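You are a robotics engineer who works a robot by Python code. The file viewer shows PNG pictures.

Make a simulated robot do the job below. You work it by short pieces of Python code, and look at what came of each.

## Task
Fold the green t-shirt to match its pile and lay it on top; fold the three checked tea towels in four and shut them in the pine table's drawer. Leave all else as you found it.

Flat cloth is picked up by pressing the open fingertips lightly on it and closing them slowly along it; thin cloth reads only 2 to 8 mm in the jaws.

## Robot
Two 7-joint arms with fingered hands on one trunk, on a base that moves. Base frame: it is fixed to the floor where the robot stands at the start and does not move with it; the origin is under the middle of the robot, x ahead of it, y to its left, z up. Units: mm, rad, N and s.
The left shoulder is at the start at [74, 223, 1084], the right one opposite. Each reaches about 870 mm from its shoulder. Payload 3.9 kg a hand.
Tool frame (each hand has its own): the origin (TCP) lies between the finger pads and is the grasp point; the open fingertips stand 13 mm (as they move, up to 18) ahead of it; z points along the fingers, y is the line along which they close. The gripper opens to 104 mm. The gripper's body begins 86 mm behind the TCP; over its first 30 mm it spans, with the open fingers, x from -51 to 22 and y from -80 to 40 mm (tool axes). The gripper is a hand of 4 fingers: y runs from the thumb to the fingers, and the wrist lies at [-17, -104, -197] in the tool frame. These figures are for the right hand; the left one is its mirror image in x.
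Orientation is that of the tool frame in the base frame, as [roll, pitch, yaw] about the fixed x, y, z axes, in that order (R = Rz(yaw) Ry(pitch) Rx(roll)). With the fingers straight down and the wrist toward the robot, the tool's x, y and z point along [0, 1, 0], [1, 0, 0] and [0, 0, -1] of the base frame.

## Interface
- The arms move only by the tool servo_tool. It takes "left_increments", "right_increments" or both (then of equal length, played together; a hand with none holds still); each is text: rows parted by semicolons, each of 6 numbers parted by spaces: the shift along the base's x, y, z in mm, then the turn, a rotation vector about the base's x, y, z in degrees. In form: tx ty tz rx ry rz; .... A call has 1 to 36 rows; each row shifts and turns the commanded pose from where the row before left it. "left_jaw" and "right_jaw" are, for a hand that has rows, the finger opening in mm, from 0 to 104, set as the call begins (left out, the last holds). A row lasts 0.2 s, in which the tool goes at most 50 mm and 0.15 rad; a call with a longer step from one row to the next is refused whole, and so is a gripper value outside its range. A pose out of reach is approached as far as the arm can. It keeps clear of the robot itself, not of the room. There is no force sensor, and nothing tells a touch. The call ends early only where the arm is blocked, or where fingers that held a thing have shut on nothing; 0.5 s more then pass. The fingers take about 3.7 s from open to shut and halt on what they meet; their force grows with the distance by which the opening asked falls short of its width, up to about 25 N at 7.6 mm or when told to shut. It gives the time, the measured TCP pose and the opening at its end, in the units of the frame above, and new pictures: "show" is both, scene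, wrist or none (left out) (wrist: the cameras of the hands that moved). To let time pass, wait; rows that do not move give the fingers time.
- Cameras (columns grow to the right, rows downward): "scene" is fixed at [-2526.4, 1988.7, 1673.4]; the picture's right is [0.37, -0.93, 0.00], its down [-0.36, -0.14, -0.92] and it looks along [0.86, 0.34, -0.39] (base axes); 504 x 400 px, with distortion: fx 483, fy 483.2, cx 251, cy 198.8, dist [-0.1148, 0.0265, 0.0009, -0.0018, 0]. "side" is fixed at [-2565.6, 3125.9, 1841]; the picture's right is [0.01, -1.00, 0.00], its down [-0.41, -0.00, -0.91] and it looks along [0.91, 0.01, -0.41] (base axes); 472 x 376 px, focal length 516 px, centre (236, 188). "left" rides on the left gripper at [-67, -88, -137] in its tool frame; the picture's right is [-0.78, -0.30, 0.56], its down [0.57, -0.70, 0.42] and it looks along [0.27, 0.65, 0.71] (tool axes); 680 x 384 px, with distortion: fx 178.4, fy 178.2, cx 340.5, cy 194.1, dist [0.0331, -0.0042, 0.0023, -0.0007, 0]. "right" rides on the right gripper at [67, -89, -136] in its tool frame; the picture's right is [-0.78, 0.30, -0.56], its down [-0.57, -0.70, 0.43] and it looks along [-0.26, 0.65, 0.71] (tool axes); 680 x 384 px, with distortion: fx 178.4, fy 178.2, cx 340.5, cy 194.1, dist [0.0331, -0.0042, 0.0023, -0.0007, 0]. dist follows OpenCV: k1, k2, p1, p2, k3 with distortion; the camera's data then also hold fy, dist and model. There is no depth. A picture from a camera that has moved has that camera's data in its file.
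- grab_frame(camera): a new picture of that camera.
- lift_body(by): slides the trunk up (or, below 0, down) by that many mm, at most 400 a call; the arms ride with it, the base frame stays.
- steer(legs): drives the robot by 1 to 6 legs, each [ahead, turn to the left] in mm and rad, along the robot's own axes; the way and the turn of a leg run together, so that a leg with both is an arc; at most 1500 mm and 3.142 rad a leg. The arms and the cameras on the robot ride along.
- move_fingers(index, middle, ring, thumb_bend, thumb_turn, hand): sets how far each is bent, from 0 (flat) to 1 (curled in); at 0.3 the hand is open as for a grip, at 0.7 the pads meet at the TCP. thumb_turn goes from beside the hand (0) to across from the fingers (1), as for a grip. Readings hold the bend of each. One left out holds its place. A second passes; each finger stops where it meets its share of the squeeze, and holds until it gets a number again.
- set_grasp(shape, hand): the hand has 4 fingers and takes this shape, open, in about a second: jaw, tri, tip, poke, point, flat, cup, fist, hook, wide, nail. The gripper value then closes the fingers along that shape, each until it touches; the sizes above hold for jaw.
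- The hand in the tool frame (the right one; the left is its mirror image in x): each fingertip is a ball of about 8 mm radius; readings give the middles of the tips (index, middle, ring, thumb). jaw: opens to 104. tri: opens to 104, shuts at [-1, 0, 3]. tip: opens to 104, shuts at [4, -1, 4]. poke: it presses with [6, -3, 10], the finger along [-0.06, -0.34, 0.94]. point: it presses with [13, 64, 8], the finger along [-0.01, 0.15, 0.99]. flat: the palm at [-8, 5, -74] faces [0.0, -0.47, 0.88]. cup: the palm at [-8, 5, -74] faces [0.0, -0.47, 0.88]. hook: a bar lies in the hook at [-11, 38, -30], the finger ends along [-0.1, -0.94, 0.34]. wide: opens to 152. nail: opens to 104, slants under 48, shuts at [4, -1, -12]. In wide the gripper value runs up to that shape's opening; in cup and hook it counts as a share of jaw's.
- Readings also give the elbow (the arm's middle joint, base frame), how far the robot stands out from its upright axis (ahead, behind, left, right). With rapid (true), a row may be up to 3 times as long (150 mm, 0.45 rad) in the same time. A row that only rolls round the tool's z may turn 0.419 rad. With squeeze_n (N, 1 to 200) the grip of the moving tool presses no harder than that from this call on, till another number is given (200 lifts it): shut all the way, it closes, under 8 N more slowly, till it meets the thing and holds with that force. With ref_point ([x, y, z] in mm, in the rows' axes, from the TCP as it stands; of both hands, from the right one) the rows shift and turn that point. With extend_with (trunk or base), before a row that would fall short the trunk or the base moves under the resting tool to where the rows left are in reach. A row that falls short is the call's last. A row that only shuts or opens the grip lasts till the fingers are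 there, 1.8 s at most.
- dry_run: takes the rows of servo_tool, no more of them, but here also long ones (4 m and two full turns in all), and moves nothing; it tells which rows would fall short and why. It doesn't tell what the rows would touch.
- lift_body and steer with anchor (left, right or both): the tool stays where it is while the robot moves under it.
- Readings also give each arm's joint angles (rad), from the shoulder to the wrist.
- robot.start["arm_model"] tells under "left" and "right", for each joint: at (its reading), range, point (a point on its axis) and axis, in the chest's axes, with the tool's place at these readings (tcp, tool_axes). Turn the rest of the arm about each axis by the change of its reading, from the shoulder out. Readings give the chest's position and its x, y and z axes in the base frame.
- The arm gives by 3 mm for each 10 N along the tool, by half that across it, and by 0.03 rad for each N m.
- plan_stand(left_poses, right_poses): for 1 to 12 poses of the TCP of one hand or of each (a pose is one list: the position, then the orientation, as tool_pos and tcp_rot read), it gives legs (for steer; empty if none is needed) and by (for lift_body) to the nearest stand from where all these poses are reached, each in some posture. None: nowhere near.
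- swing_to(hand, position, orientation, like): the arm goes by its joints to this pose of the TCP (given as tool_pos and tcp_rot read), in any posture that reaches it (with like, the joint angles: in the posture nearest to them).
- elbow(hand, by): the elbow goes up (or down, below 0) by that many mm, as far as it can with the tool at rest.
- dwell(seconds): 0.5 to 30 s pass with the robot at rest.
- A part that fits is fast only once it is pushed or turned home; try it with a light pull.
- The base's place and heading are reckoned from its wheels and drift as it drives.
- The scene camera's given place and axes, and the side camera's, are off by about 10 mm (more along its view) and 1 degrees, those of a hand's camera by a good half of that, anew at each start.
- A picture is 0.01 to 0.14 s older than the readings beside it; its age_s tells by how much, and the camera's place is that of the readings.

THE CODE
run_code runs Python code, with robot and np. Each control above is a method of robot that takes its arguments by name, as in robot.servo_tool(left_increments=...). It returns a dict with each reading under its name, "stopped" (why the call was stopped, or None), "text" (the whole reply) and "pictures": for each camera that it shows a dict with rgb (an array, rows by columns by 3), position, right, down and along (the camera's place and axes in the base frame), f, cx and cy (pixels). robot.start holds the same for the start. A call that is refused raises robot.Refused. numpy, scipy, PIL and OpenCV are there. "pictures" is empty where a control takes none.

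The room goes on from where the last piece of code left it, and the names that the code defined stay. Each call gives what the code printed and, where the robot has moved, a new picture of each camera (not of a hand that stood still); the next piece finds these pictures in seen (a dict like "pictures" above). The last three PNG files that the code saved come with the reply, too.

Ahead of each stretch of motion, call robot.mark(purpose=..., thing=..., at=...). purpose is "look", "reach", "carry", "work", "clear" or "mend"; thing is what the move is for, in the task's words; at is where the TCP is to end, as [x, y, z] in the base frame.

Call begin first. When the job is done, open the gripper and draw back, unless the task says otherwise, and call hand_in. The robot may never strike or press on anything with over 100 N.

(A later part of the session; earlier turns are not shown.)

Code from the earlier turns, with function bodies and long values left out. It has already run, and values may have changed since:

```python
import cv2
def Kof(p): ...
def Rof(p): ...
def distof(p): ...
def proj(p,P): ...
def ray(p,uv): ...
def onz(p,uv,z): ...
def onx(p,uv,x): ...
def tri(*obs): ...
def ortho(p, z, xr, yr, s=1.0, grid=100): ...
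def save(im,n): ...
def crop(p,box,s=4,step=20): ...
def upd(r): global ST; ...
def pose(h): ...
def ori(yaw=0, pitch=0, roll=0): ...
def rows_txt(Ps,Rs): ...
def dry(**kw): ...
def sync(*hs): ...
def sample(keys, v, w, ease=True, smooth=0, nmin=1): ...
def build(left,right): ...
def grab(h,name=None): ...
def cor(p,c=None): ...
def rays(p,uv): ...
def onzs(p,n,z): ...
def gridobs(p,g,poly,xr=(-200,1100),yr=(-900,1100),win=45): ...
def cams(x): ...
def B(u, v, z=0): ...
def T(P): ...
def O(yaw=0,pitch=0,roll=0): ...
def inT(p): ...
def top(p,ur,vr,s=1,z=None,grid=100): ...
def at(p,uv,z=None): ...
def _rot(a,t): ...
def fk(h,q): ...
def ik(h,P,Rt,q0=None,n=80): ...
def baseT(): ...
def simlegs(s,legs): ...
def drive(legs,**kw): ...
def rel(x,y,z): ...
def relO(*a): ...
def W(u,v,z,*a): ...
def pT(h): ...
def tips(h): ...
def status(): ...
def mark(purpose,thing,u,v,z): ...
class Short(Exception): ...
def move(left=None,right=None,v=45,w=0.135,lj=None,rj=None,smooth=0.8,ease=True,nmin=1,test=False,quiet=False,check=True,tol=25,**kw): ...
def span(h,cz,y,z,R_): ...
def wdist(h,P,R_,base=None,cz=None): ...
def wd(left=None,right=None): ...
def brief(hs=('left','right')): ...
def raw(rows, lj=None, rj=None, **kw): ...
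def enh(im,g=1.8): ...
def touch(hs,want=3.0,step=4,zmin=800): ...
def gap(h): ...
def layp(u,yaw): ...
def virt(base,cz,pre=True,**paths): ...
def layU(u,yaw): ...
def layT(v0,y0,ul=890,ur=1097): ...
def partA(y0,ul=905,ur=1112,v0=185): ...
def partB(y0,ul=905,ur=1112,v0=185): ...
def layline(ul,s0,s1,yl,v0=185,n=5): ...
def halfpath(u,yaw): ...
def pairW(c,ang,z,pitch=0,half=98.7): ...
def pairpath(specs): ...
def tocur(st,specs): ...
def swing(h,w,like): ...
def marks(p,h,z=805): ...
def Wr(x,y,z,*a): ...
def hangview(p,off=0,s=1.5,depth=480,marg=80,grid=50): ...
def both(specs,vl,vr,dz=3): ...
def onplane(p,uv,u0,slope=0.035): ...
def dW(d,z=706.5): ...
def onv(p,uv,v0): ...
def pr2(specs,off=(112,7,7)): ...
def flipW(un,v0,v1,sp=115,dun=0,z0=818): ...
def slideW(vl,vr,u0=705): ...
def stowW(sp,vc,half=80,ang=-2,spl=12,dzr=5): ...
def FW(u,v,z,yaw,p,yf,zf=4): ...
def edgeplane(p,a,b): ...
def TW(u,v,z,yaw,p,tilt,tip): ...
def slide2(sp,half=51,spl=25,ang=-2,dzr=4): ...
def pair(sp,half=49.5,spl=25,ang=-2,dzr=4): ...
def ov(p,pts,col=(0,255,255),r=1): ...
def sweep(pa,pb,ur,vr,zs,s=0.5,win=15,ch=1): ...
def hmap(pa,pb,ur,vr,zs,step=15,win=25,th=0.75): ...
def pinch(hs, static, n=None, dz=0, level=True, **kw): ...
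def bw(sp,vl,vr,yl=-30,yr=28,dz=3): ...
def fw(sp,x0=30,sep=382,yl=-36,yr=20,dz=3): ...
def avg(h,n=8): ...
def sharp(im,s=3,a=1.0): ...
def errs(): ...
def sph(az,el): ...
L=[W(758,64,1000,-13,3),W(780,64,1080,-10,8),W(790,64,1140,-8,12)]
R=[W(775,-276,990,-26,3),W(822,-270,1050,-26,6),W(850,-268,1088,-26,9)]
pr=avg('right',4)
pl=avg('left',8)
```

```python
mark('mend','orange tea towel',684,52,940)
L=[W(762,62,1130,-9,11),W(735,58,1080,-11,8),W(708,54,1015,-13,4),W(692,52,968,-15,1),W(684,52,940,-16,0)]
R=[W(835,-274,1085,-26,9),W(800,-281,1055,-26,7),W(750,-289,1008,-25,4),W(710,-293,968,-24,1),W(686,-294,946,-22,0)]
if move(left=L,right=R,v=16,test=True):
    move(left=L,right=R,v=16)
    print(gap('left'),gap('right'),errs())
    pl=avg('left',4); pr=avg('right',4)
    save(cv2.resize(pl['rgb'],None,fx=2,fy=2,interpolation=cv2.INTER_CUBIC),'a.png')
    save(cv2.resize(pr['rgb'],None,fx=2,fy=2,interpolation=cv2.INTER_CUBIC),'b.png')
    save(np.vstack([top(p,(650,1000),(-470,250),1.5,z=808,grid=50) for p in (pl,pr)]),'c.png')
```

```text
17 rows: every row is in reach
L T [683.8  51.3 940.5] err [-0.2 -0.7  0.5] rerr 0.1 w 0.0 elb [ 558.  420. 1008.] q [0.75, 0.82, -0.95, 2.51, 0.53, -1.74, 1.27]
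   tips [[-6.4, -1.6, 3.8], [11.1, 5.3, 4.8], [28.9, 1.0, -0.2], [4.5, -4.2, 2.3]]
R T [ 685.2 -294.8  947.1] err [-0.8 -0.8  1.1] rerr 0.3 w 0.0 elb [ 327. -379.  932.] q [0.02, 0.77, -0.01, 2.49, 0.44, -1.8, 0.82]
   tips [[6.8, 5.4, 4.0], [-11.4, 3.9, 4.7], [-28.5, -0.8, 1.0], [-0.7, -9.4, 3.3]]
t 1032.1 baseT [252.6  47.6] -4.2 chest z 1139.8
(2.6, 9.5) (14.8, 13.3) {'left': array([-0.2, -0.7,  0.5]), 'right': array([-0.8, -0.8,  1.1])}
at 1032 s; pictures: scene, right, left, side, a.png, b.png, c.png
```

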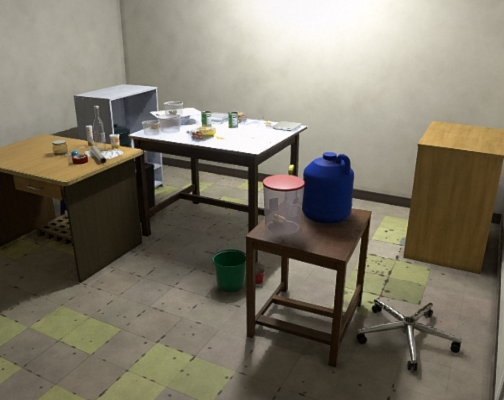

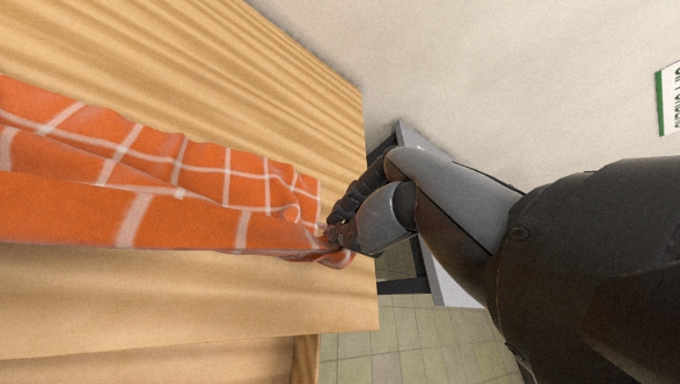

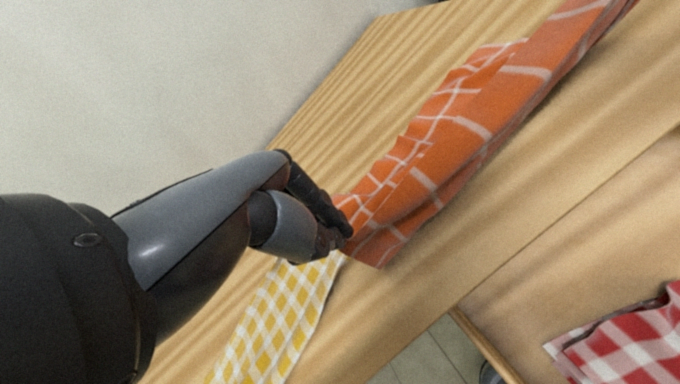

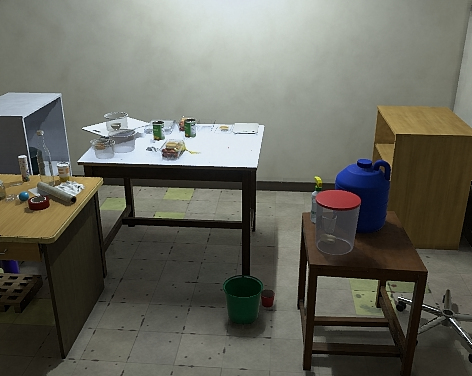

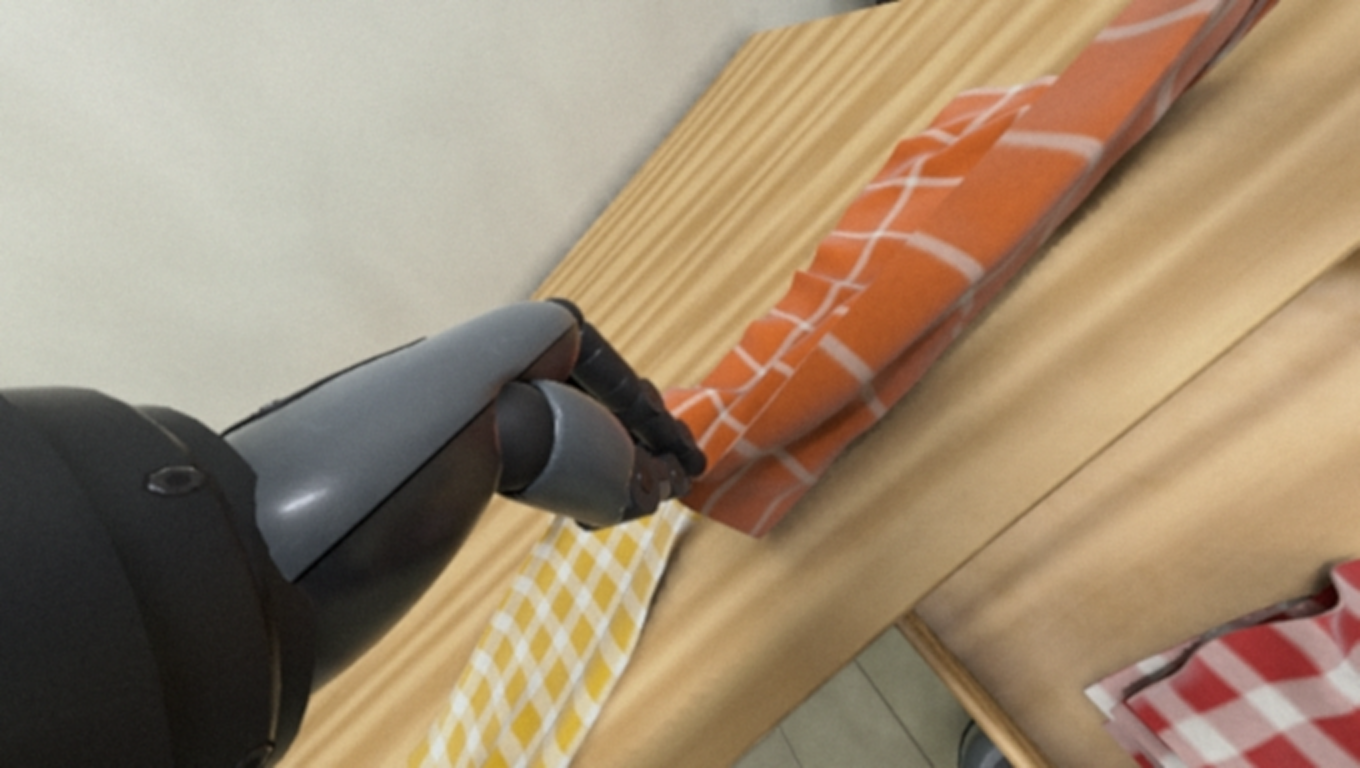

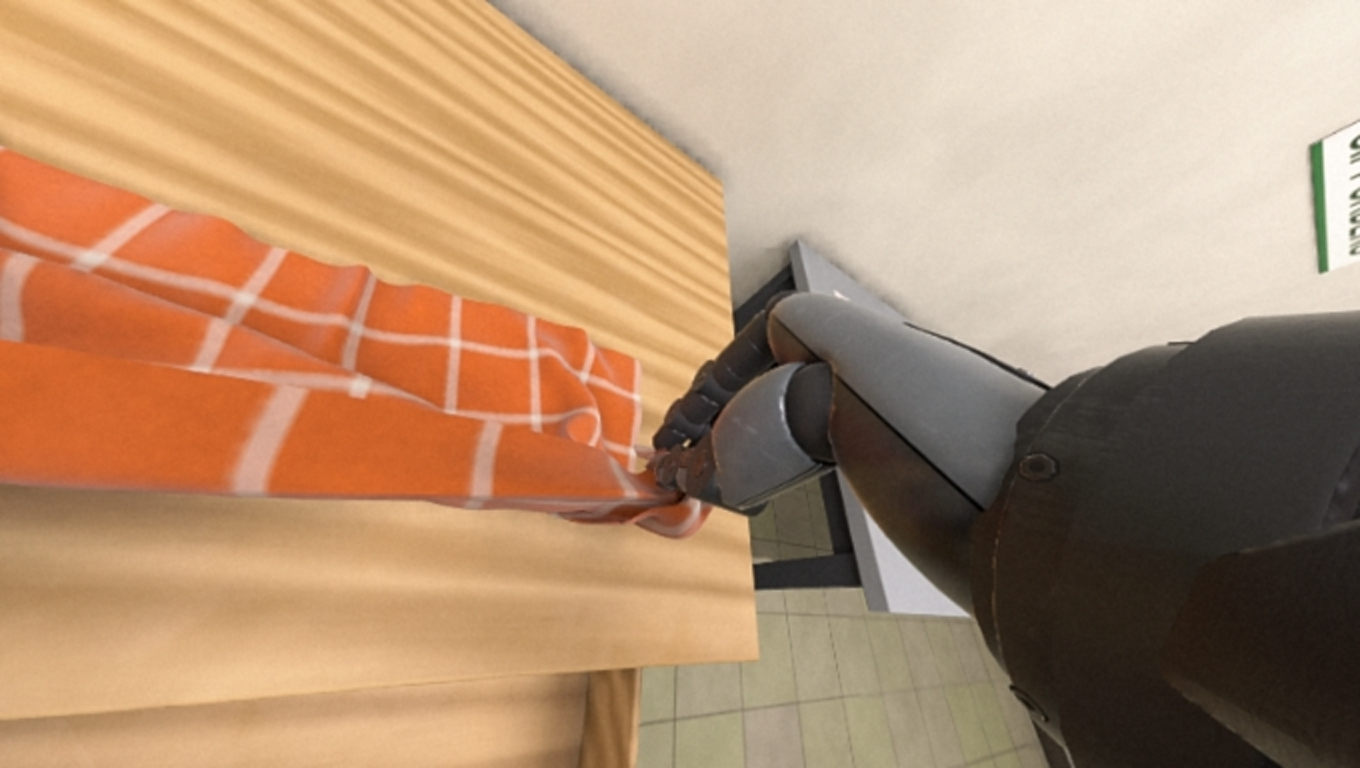

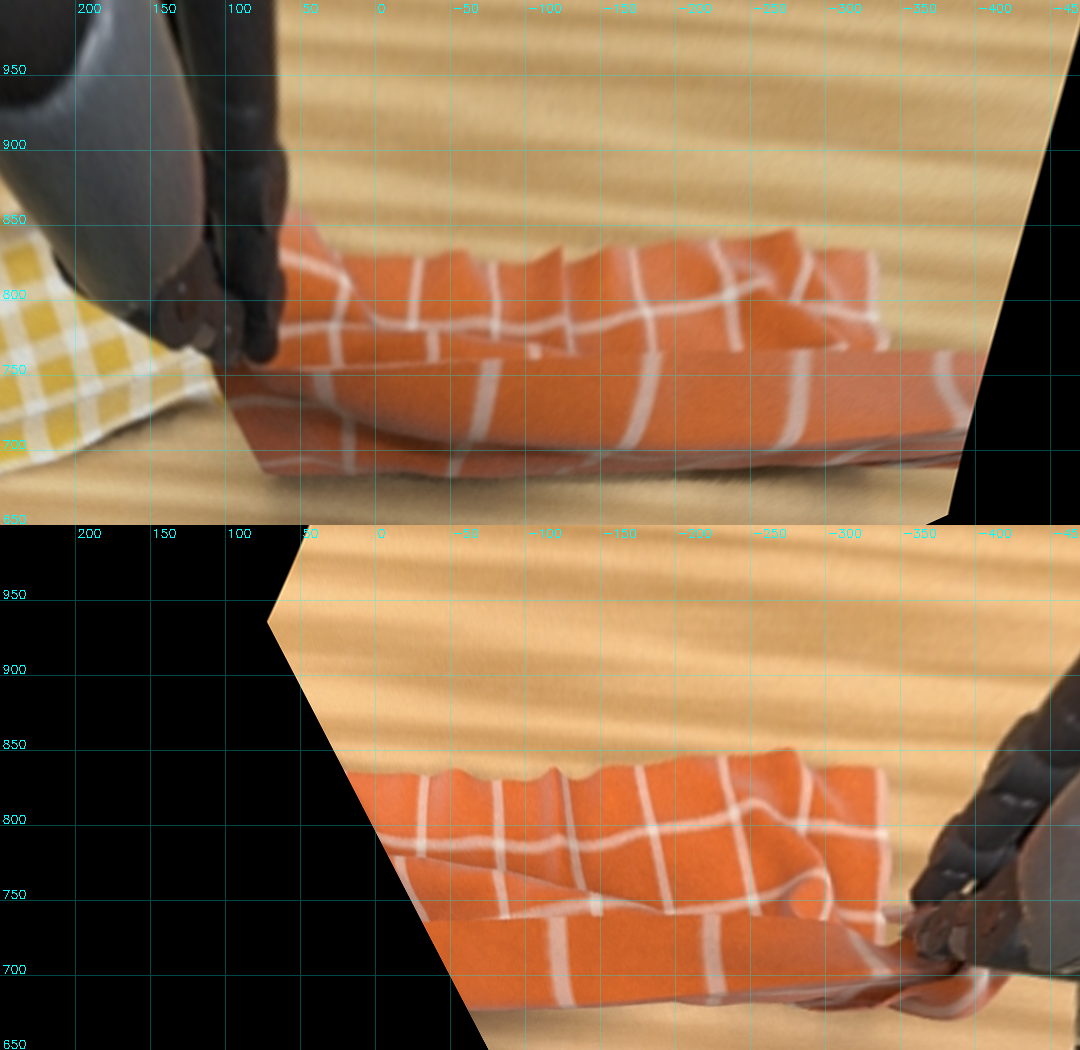

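```python
pl=avg('left',8)
save(sharp(enh(crop(pl,(300,100,500,300),5),1.2),5),'a.png')
for pt in (0,-15,-30):
    print(pt,end=' '); move(left=[W(630,52,905,-18,pt/2),W(580,52,885,-20,pt*.8),W(535,52,880,-22,pt)],right=[W(665,-290,935,-18,0),W(645,-285,925,-14,-3),W(625,-278,915,-10,-6)],test=True)
```

```text
0 6 rows: left hand would fall short: row 4, 5, 6 (row 4: the arm would meet the robot's body; short by 35.0 mm and 0.017 rad; the last pose is in reach with the trunk moved by 50.0 mm; with extend_with the robot looks for a place from which the rows are in reach)
right hand would fall short: row 5, 6 (row 5: the arm would meet the robot's body; short by 5.0 mm and 0.017 rad; another posture of the arm reaches the last pose; with extend_with the robot looks for a place from which the rows are in reach)
-15 6 rows: left hand would fall short: row 4, 5, 6 (row 4: joint 4, 6 at its end (1 is at the shoulder); short by 39.0 mm and 0.07 rad; another posture of the arm reaches the last pose; with extend_with the robot looks for a place from which the rows are in reach)
right hand would fall short: row 5, 6 (row 5: the arm would meet the robot's body; short by 5.0 mm and 0.017 rad; another posture of the arm reaches the last pose; with extend_with the robot looks for a place from which the rows are in reach)
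-30 6 rows: left hand would fall short: row 5, 6 (row 5: joint 4, 6 at its end (1 is at the shoulder); short by 39.0 mm and 0.087 rad; another posture of the arm reaches the last pose; with extend_with the robot looks for a place from which the rows are in reach)
right hand would fall short: row 5, 6 (row 5: the arm would meet the robot's body; short by 3.0 mm and 0.017 rad; another posture of the arm reaches the last pose; with extend_with the robot looks for a place from which the rows are in reach)
at 1033 s; pictures: scene, side, a.png
```

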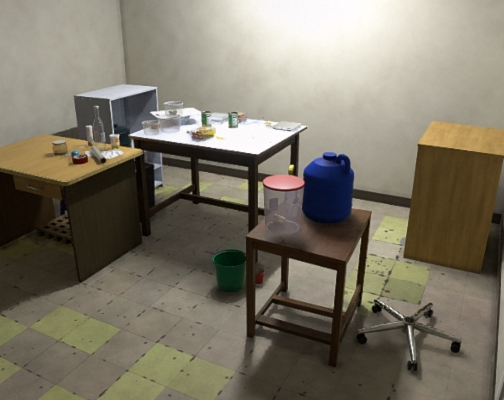

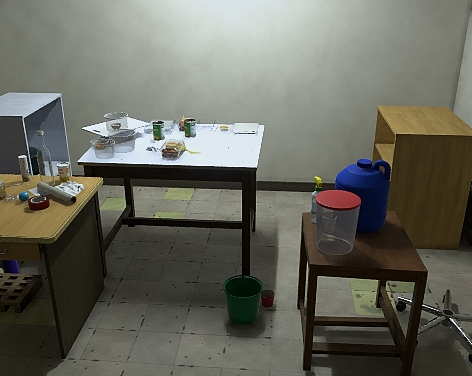

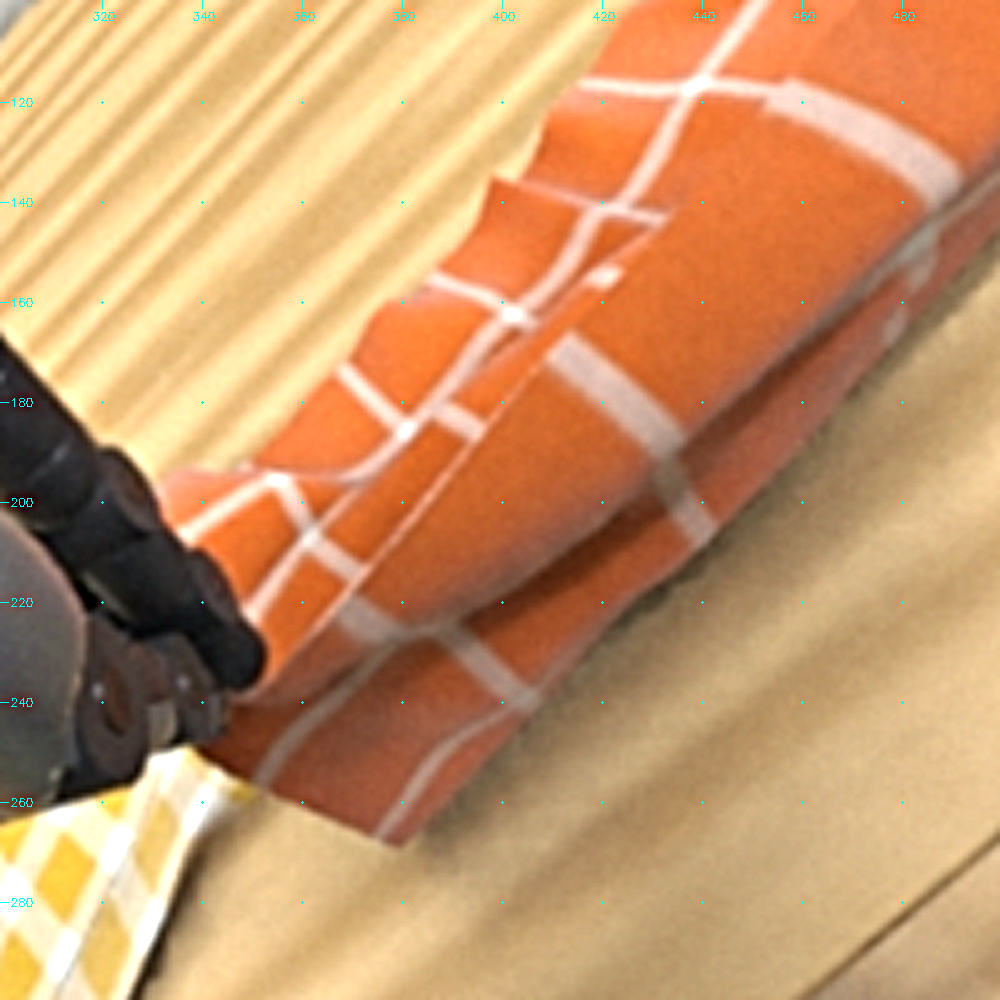

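```python
mark('work','orange tea towel',800,55,868)
sp=[(655,962,0),(634,975,-3),(640,950,-2),(668,936,0),(715,928,0),(762,902,0),(796,868,0)]
L=[W(u,55,z,-14,p) for u,z,p in sp]; R=[W(u+5,-291,z+5,-24,p) for u,z,p in sp]
if move(left=L[:2],right=R[:2],v=16,test=True):
    move(left=L[:2],right=R[:2],v=16,quiet=True)
    pl=avg('left',3); pr=avg('right',3)
    save(np.vstack([top(p,(650,1000),(-470,250),1.5,z=808,grid=50) for p in (pl,pr)]),'c.png')
    print(gap('left'),gap('right'),errs())
```

```text
6 rows: left hand would fall short: row 3, 4, 5, 6 (row 3: joint 4, 6 at its end (1 is at the shoulder); short by 5.0 mm and 0.0 rad; another posture of the arm reaches the last pose; with extend_with the robot looks for a place from which the rows are in reach)
right hand would fall short: row 3, 4, 5, 6 (row 3: joint 4, 6 at its end (1 is at the shoulder); short by 4.0 mm and 0.0 rad; another posture of the arm reaches the last pose; with extend_with the robot looks for a place from which the rows are in reach)
at 1033 s; pictures: scene, side
```

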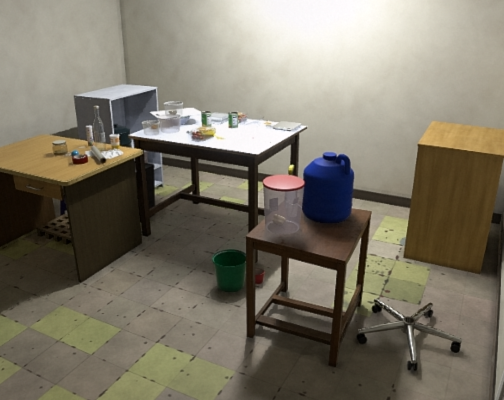

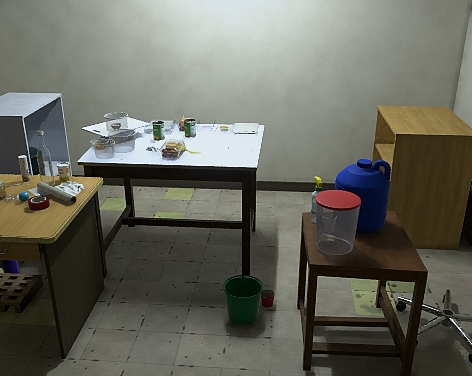

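```python
mark('work','orange tea towel',604,57,940)
drive([[-80,0]])
status(); print(gap('left'),gap('right'))
pl=avg('left',4); pr=avg('right',4)
save(np.vstack([top(p,(600,950),(-470,250),1.5,z=808,grid=50) for p in (pl,pr)]),'c.png')
save(cv2.resize(pl['rgb'],None,fx=2,fy=2,interpolation=cv2.INTER_CUBIC),'a.png')
```

```text
steer None baseT [173.7  56.2] -4.394518764420227 out [500.0, 240.0, 460.0, 500.0]
L T [604.1  57.3 941.8] err [0. 0. 0.] rerr 0.0 w 0.0 elb [ 479.  426. 1009.] q [0.75, 0.82, -0.95, 2.51, 0.53, -1.74, 1.27]
   tips [[-6.4, -1.6, 3.8], [11.1, 5.3, 4.8], [28.9, 1.0, -0.2], [4.5, -4.2, 2.3]]
R T [ 605.3 -288.6  948. ] err [0. 0. 0.] rerr 0.0 w 0.0 elb [ 248. -373.  932.] q [0.02, 0.76, -0.01, 2.49, 0.44, -1.8, 0.82]
   tips [[6.8, 5.4, 4.0], [-11.4, 3.9, 4.7], [-28.5, -0.8, 1.0], [-0.7, -9.4, 3.3]]
t 1034.1 baseT [173.7  56.2] -4.4 chest z 1139.9
(2.6, 9.5) (14.8, 13.3)
at 1034 s; pictures: scene, right, left, side, c.png, a.png
```

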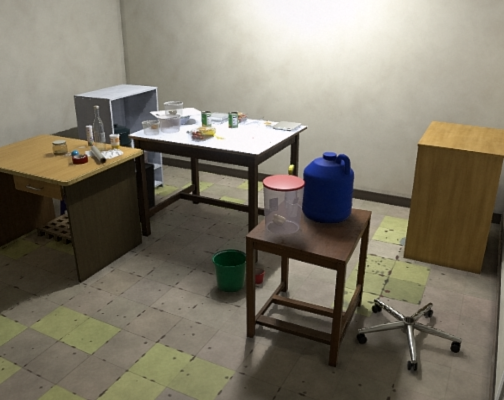

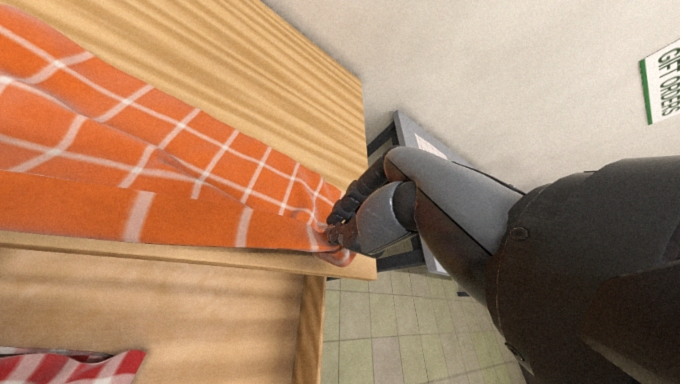

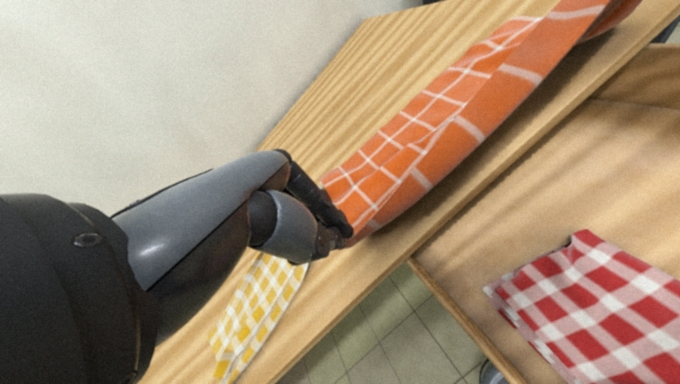

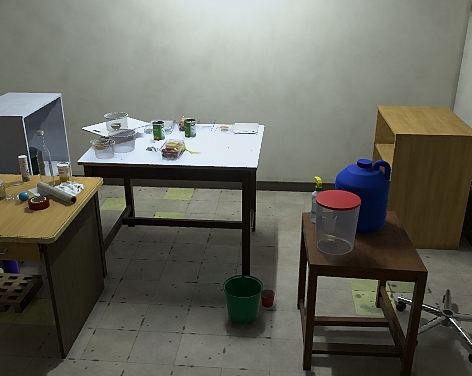

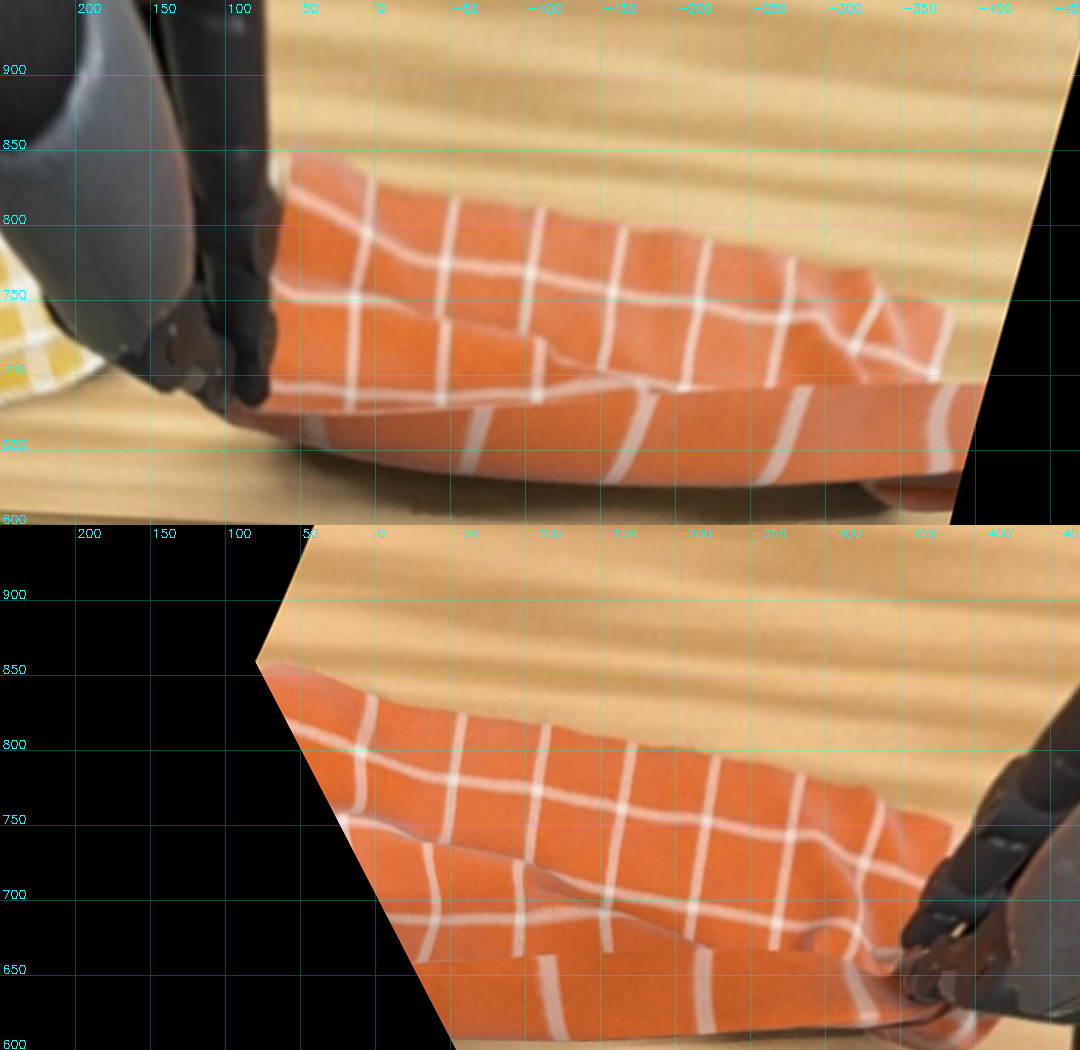

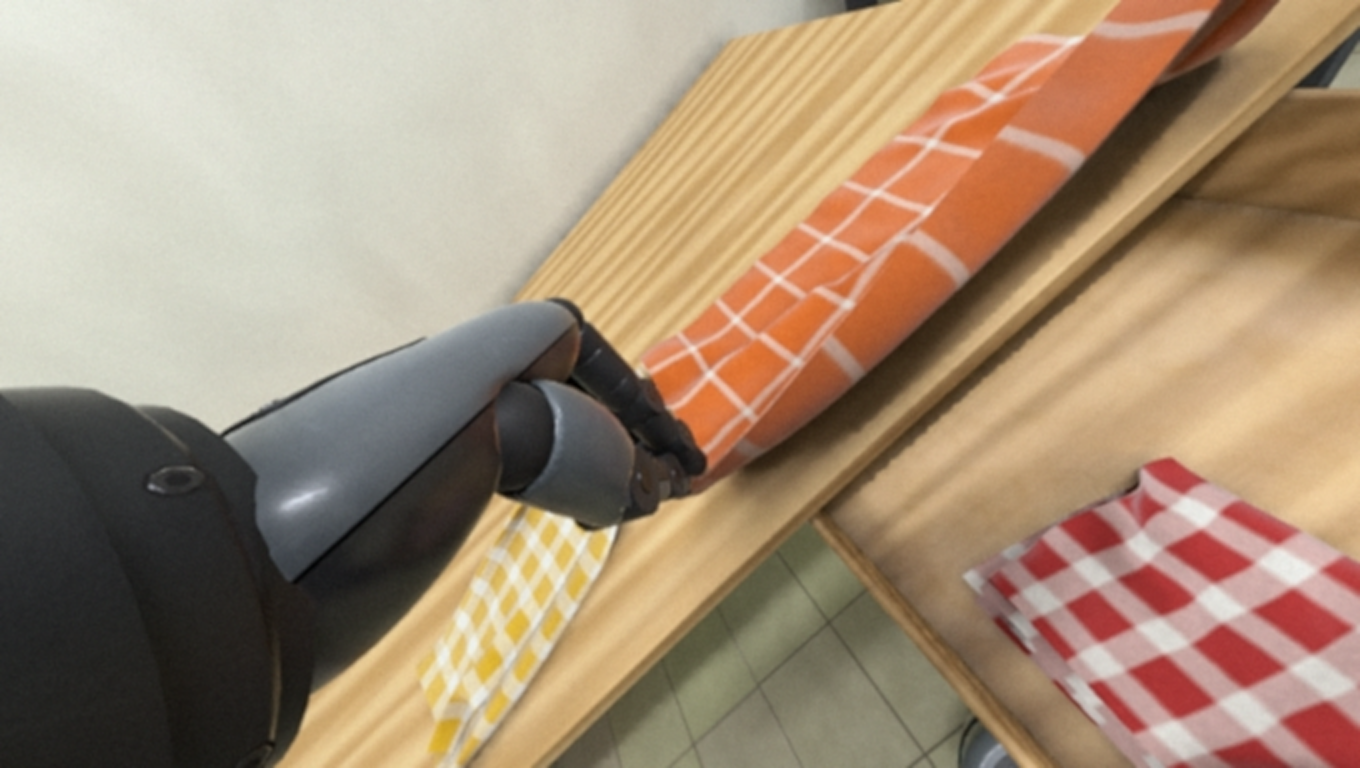

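```python
mark('work','orange tea towel',812,50,868)
L=[W(650,60,945,-15,0),W(705,60,935,-14,0),W(765,55,905,-12,0),W(808,50,870,-11,0)]
R=[W(626,-285,945,-24,0),W(657,-284,931,-26,0),W(704,-287,900,-28,0),W(738,-291,864,-30,0)]
move(left=L,right=R,v=17)
print(gap('left'),gap('right'),errs())
pl=avg('left',4); pr=avg('right',4)
save(np.vstack([top(p,(560,910),(-470,250),1.5,z=808,grid=50) for p in (pl,pr)]),'c.png')
save(cv2.resize(pl['rgb'],None,fx=2,fy=2,interpolation=cv2.INTER_CUBIC),'a.png')
save(cv2.resize(pr['rgb'],None,fx=2,fy=2,interpolation=cv2.INTER_CUBIC),'b.png')
```

```text
L T [810.   49.9 869.3] err [ 2.  -0.1 -0.7] rerr 0.4 w 0.0 elb [ 515.  371. 1014.] q [0.9, 0.64, -0.98, 1.74, 0.55, -1.33, 1.04]
   tips [[-6.4, -1.6, 3.8], [11.1, 5.3, 4.8], [28.9, 1.0, -0.2], [4.5, -4.2, 2.3]]
R T [ 740.4 -291.3  863. ] err [ 2.4 -0.3 -1. ] rerr 0.4 w 0.0 elb [ 331. -349.  932.] q [0.31, 0.69, -0.32, 1.94, 0.26, -1.57, 0.95]
   tips [[6.8, 5.4, 4.0], [-11.4, 3.9, 4.7], [-28.5, -0.8, 1.0], [-0.7, -9.4, 3.3]]
t 1037.8 baseT [173.7  56.2] -4.4 chest z 1139.7
(2.6, 9.5) (14.8, 13.3) {'left': array([ 2. , -0.1, -0.7]), 'right': array([ 2.4, -0.3, -1. ])}
at 1038 s; pictures: scene, right, left, side, c.png, a.png, b.png
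```

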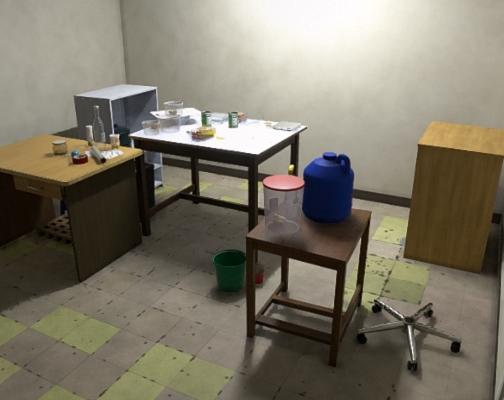

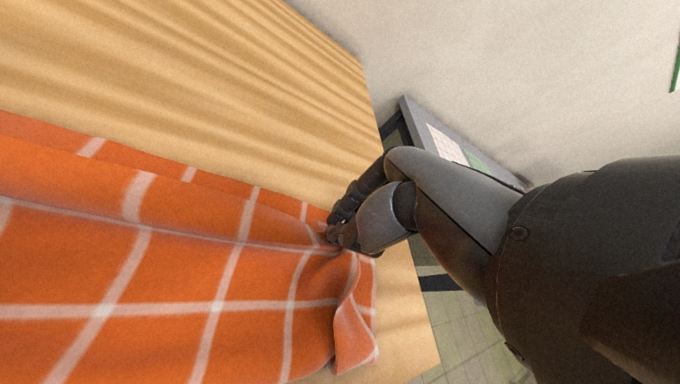

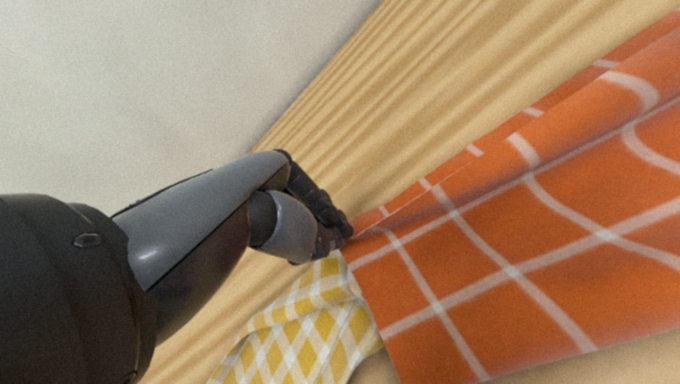

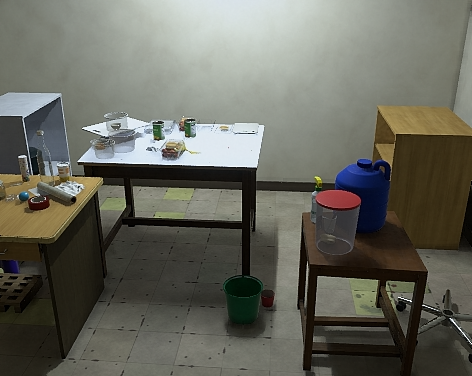

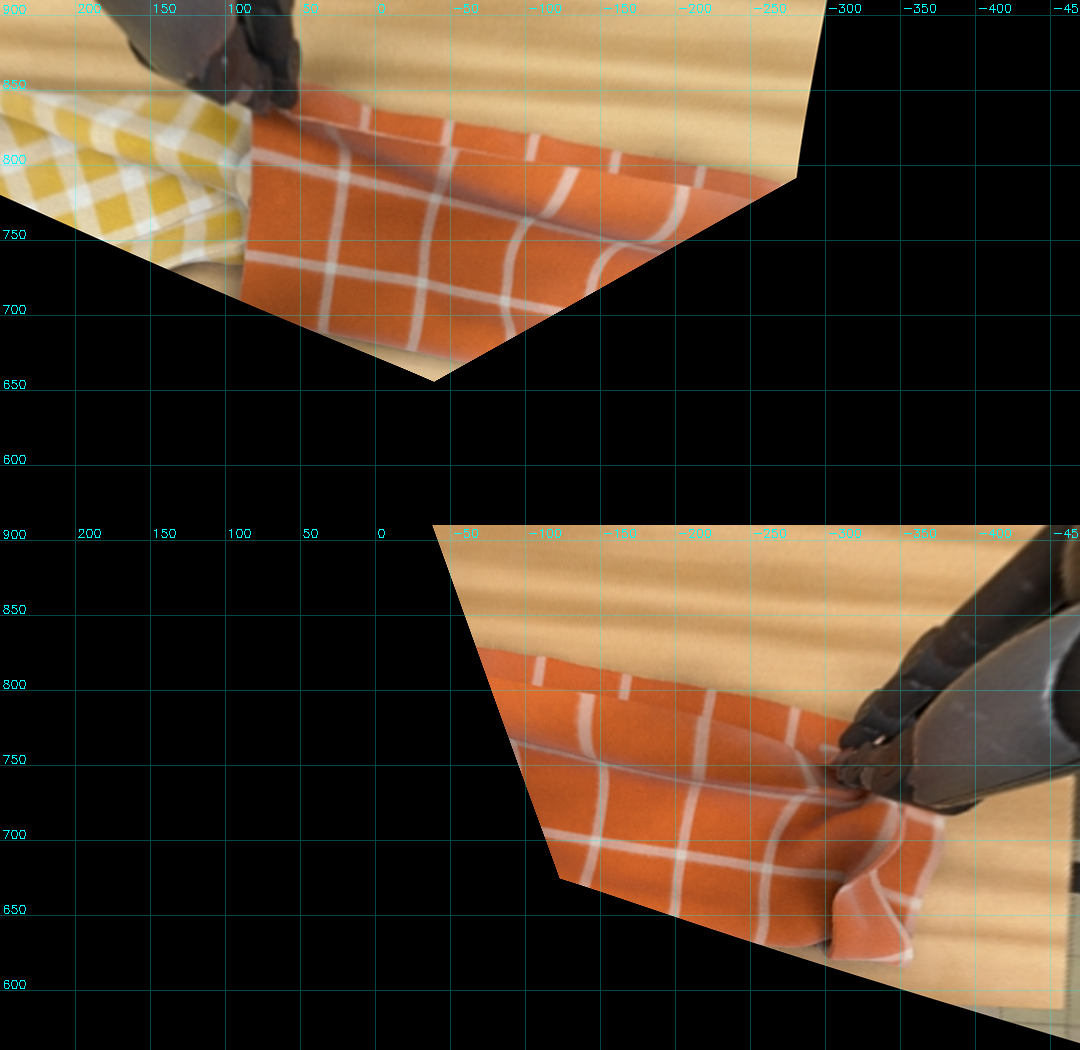

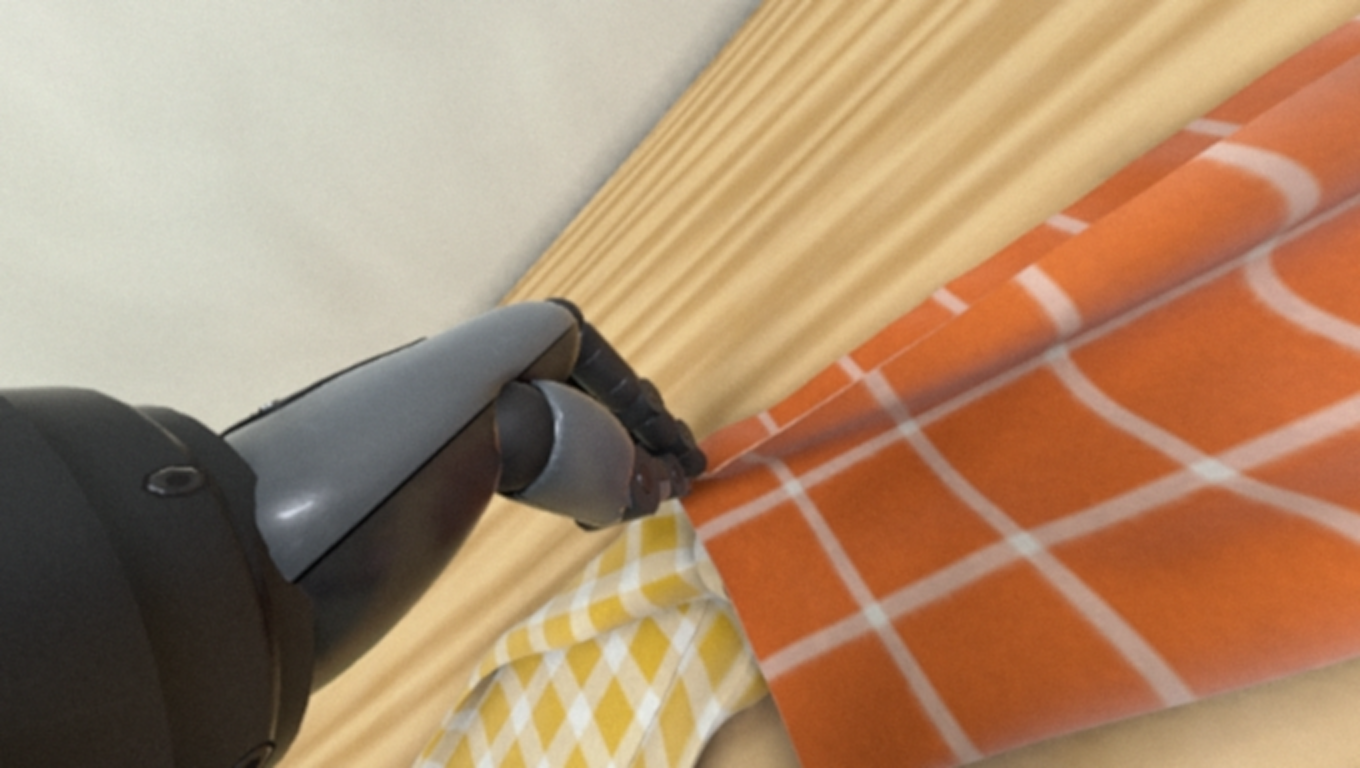

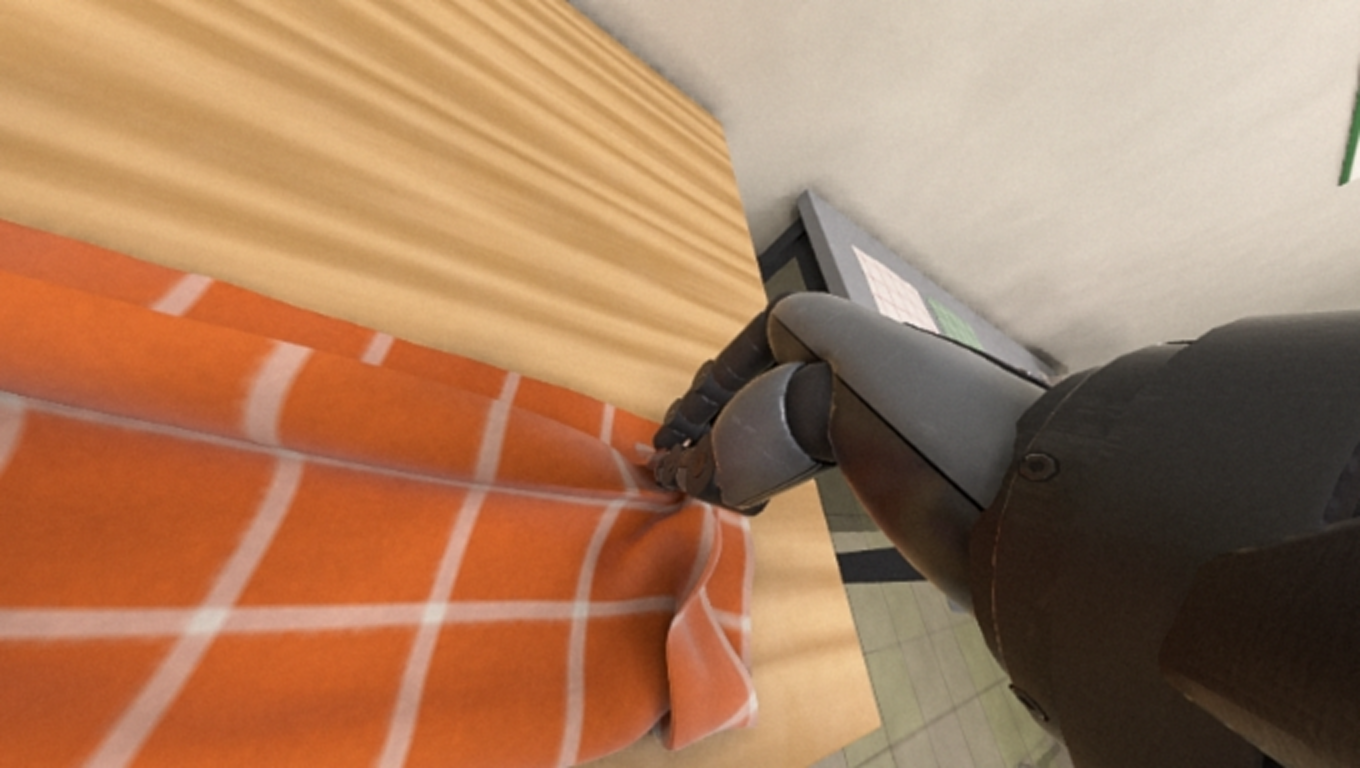

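```python
mark('work','orange tea towel',850,51,840)
L=[W(834,51,855,-11,0),W(851,51,842,-11,0)]
R=[W(760,-293,845,-55,0),W(772,-294,826,-82,0)]
if move(left=L,right=R,v=12,test=True):
    move(left=L,right=R,v=12)
    print(gap('left'),gap('right'),errs())
    pl=avg('left',4); pr=avg('right',4)
    save(np.vstack([top(p,(560,910),(-470,250),1.5,z=808,grid=50) for p in (pl,pr)]),'c.png')
```

```text
9 rows: every row is in reach
L T [852.9  50.7 841.9] err [ 1.9 -0.3 -0.1] rerr 0.3 w 0.0 elb [ 522.  349. 1013.] q [0.93, 0.57, -1.0, 1.52, 0.56, -1.2, 0.97]
   tips [[-6.4, -1.6, 3.8], [11.1, 5.3, 4.8], [28.9, 1.0, -0.2], [4.5, -4.2, 2.3]]
R T [ 774.1 -294.   825.7] err [ 2.1  0.  -0.3] rerr 0.2 w 0.0 elb [ 416. -266.  933.] q [0.59, 0.39, -0.4, 1.42, -0.07, -1.92, 1.66]
   tips [[6.8, 4.1, 4.3], [-11.4, 3.9, 4.7], [-28.5, -0.8, 1.0], [-0.7, -9.4, 3.3]]
t 1040.3 baseT [173.7  56.2] -4.4 chest z 1139.6
(2.6, 9.5) (13.5, 13.3) {'left': array([ 1.9, -0.3, -0.1]), 'right': array([ 2.1,  0. , -0.3])}
at 1040 s; pictures: scene, right, left, side, c.png
```

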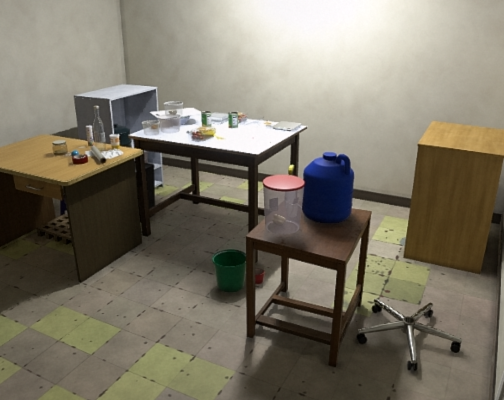

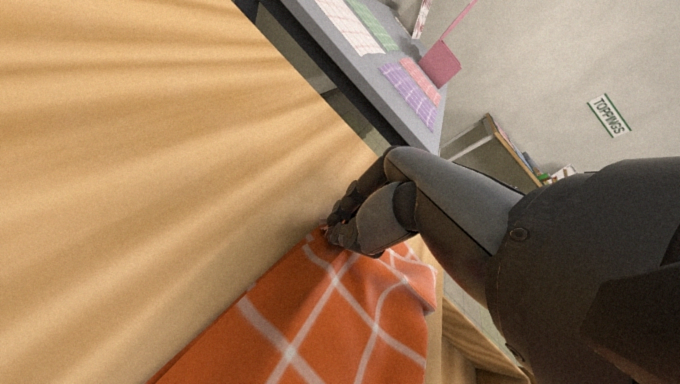

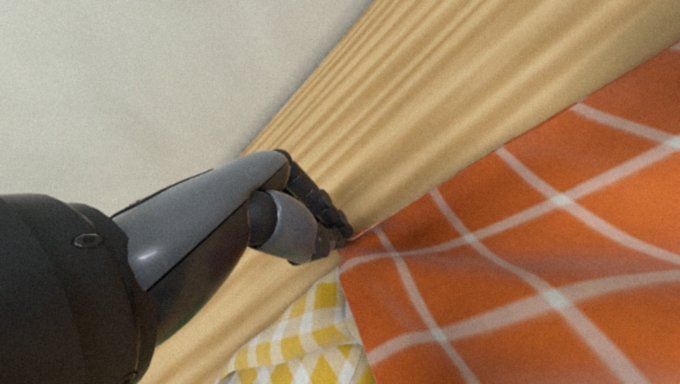

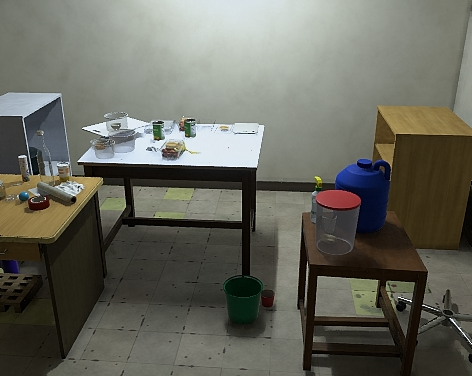

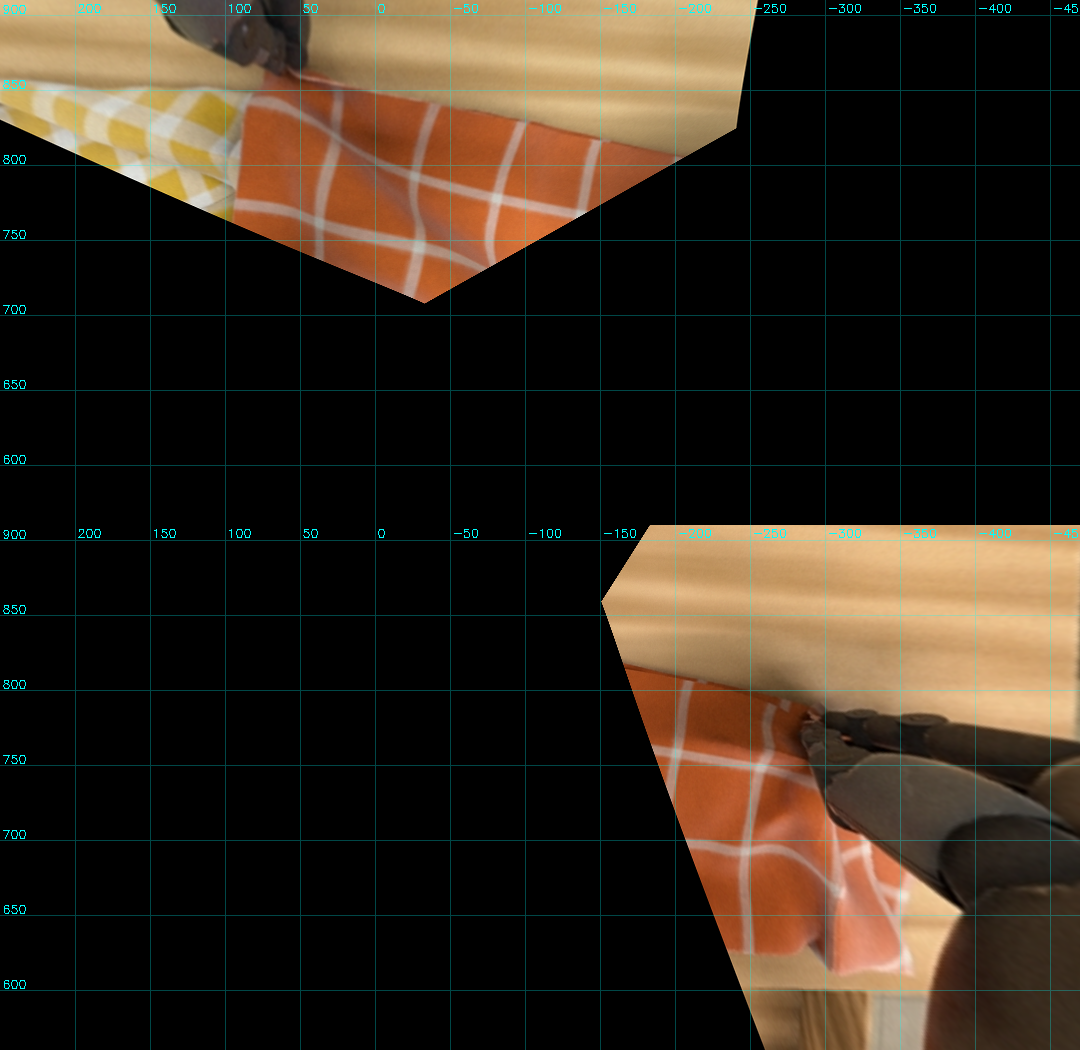

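```python
mark('clear','orange tea towel',765,-325,850)
raw({'right':[(0,0,-3)]})
touch(['right'],want=2.2)
d=np.array([-0.22,-0.975,0])
raw({'right':[tuple(d*2.8)]*11+[(0,0,0)]*2,'left':[(0,0,0)]*7+[(0,0,-2)]*3+[(0,0,0)]*3},rj=62,lj=26)
brief()
pr=avg('right',3); save(sharp(crop(pr,(250,160,450,340),5),5),'a.png')
raw({'right':[(0,0,6),(0,0,14),(0,0,25)],'left':[(0,0,6),(0,0,14),(0,0,25)]})
pl=avg('left',4); pr=avg('right',4)
save(np.vstack([top(p,(560,910),(-470,250),1.5,z=808,grid=50) for p in (pl,pr)]),'c.png')
```

```text
R cmd z 823.0 err [2.4 0.1 1.5] rot [ 0.   0.  -0.1] w 0.0 tips [[6.8, 4.1, 4.3], [-11.4, 3.9, 4.7], [-28.5, -0.8, 1.0], [-0.7, -9.4, 3.3]] [0.7, 0.7, 0.72, 0.7, 1.0]
L cmd z 836.0 err [ 1.7 -0.7 -0.4] rot [ 0.1  0.2 -0.2] w 27.0 tips [[-9.3, 20.3, 4.2], [10.4, 20.9, 3.9], [30.7, 21.1, -0.3], [0.2, -21.6, 2.9]] [0.6, 0.6, 0.6, 0.6, 1.0]
R cmd z 823.0 err [ 2.9 -0.6 -0.9] rot [ 0.1  0.  -0.1] w 61.8 tips [[10.1, 39.2, 3.6], [-11.1, 39.9, 3.9], [-32.7, 39.0, 0.4], [-0.2, -40.2, 3.0]] [0.46, 0.46, 0.46, 0.47, 1.0]
at 1045 s; pictures: scene, right, left, side, a.png, c.png
```

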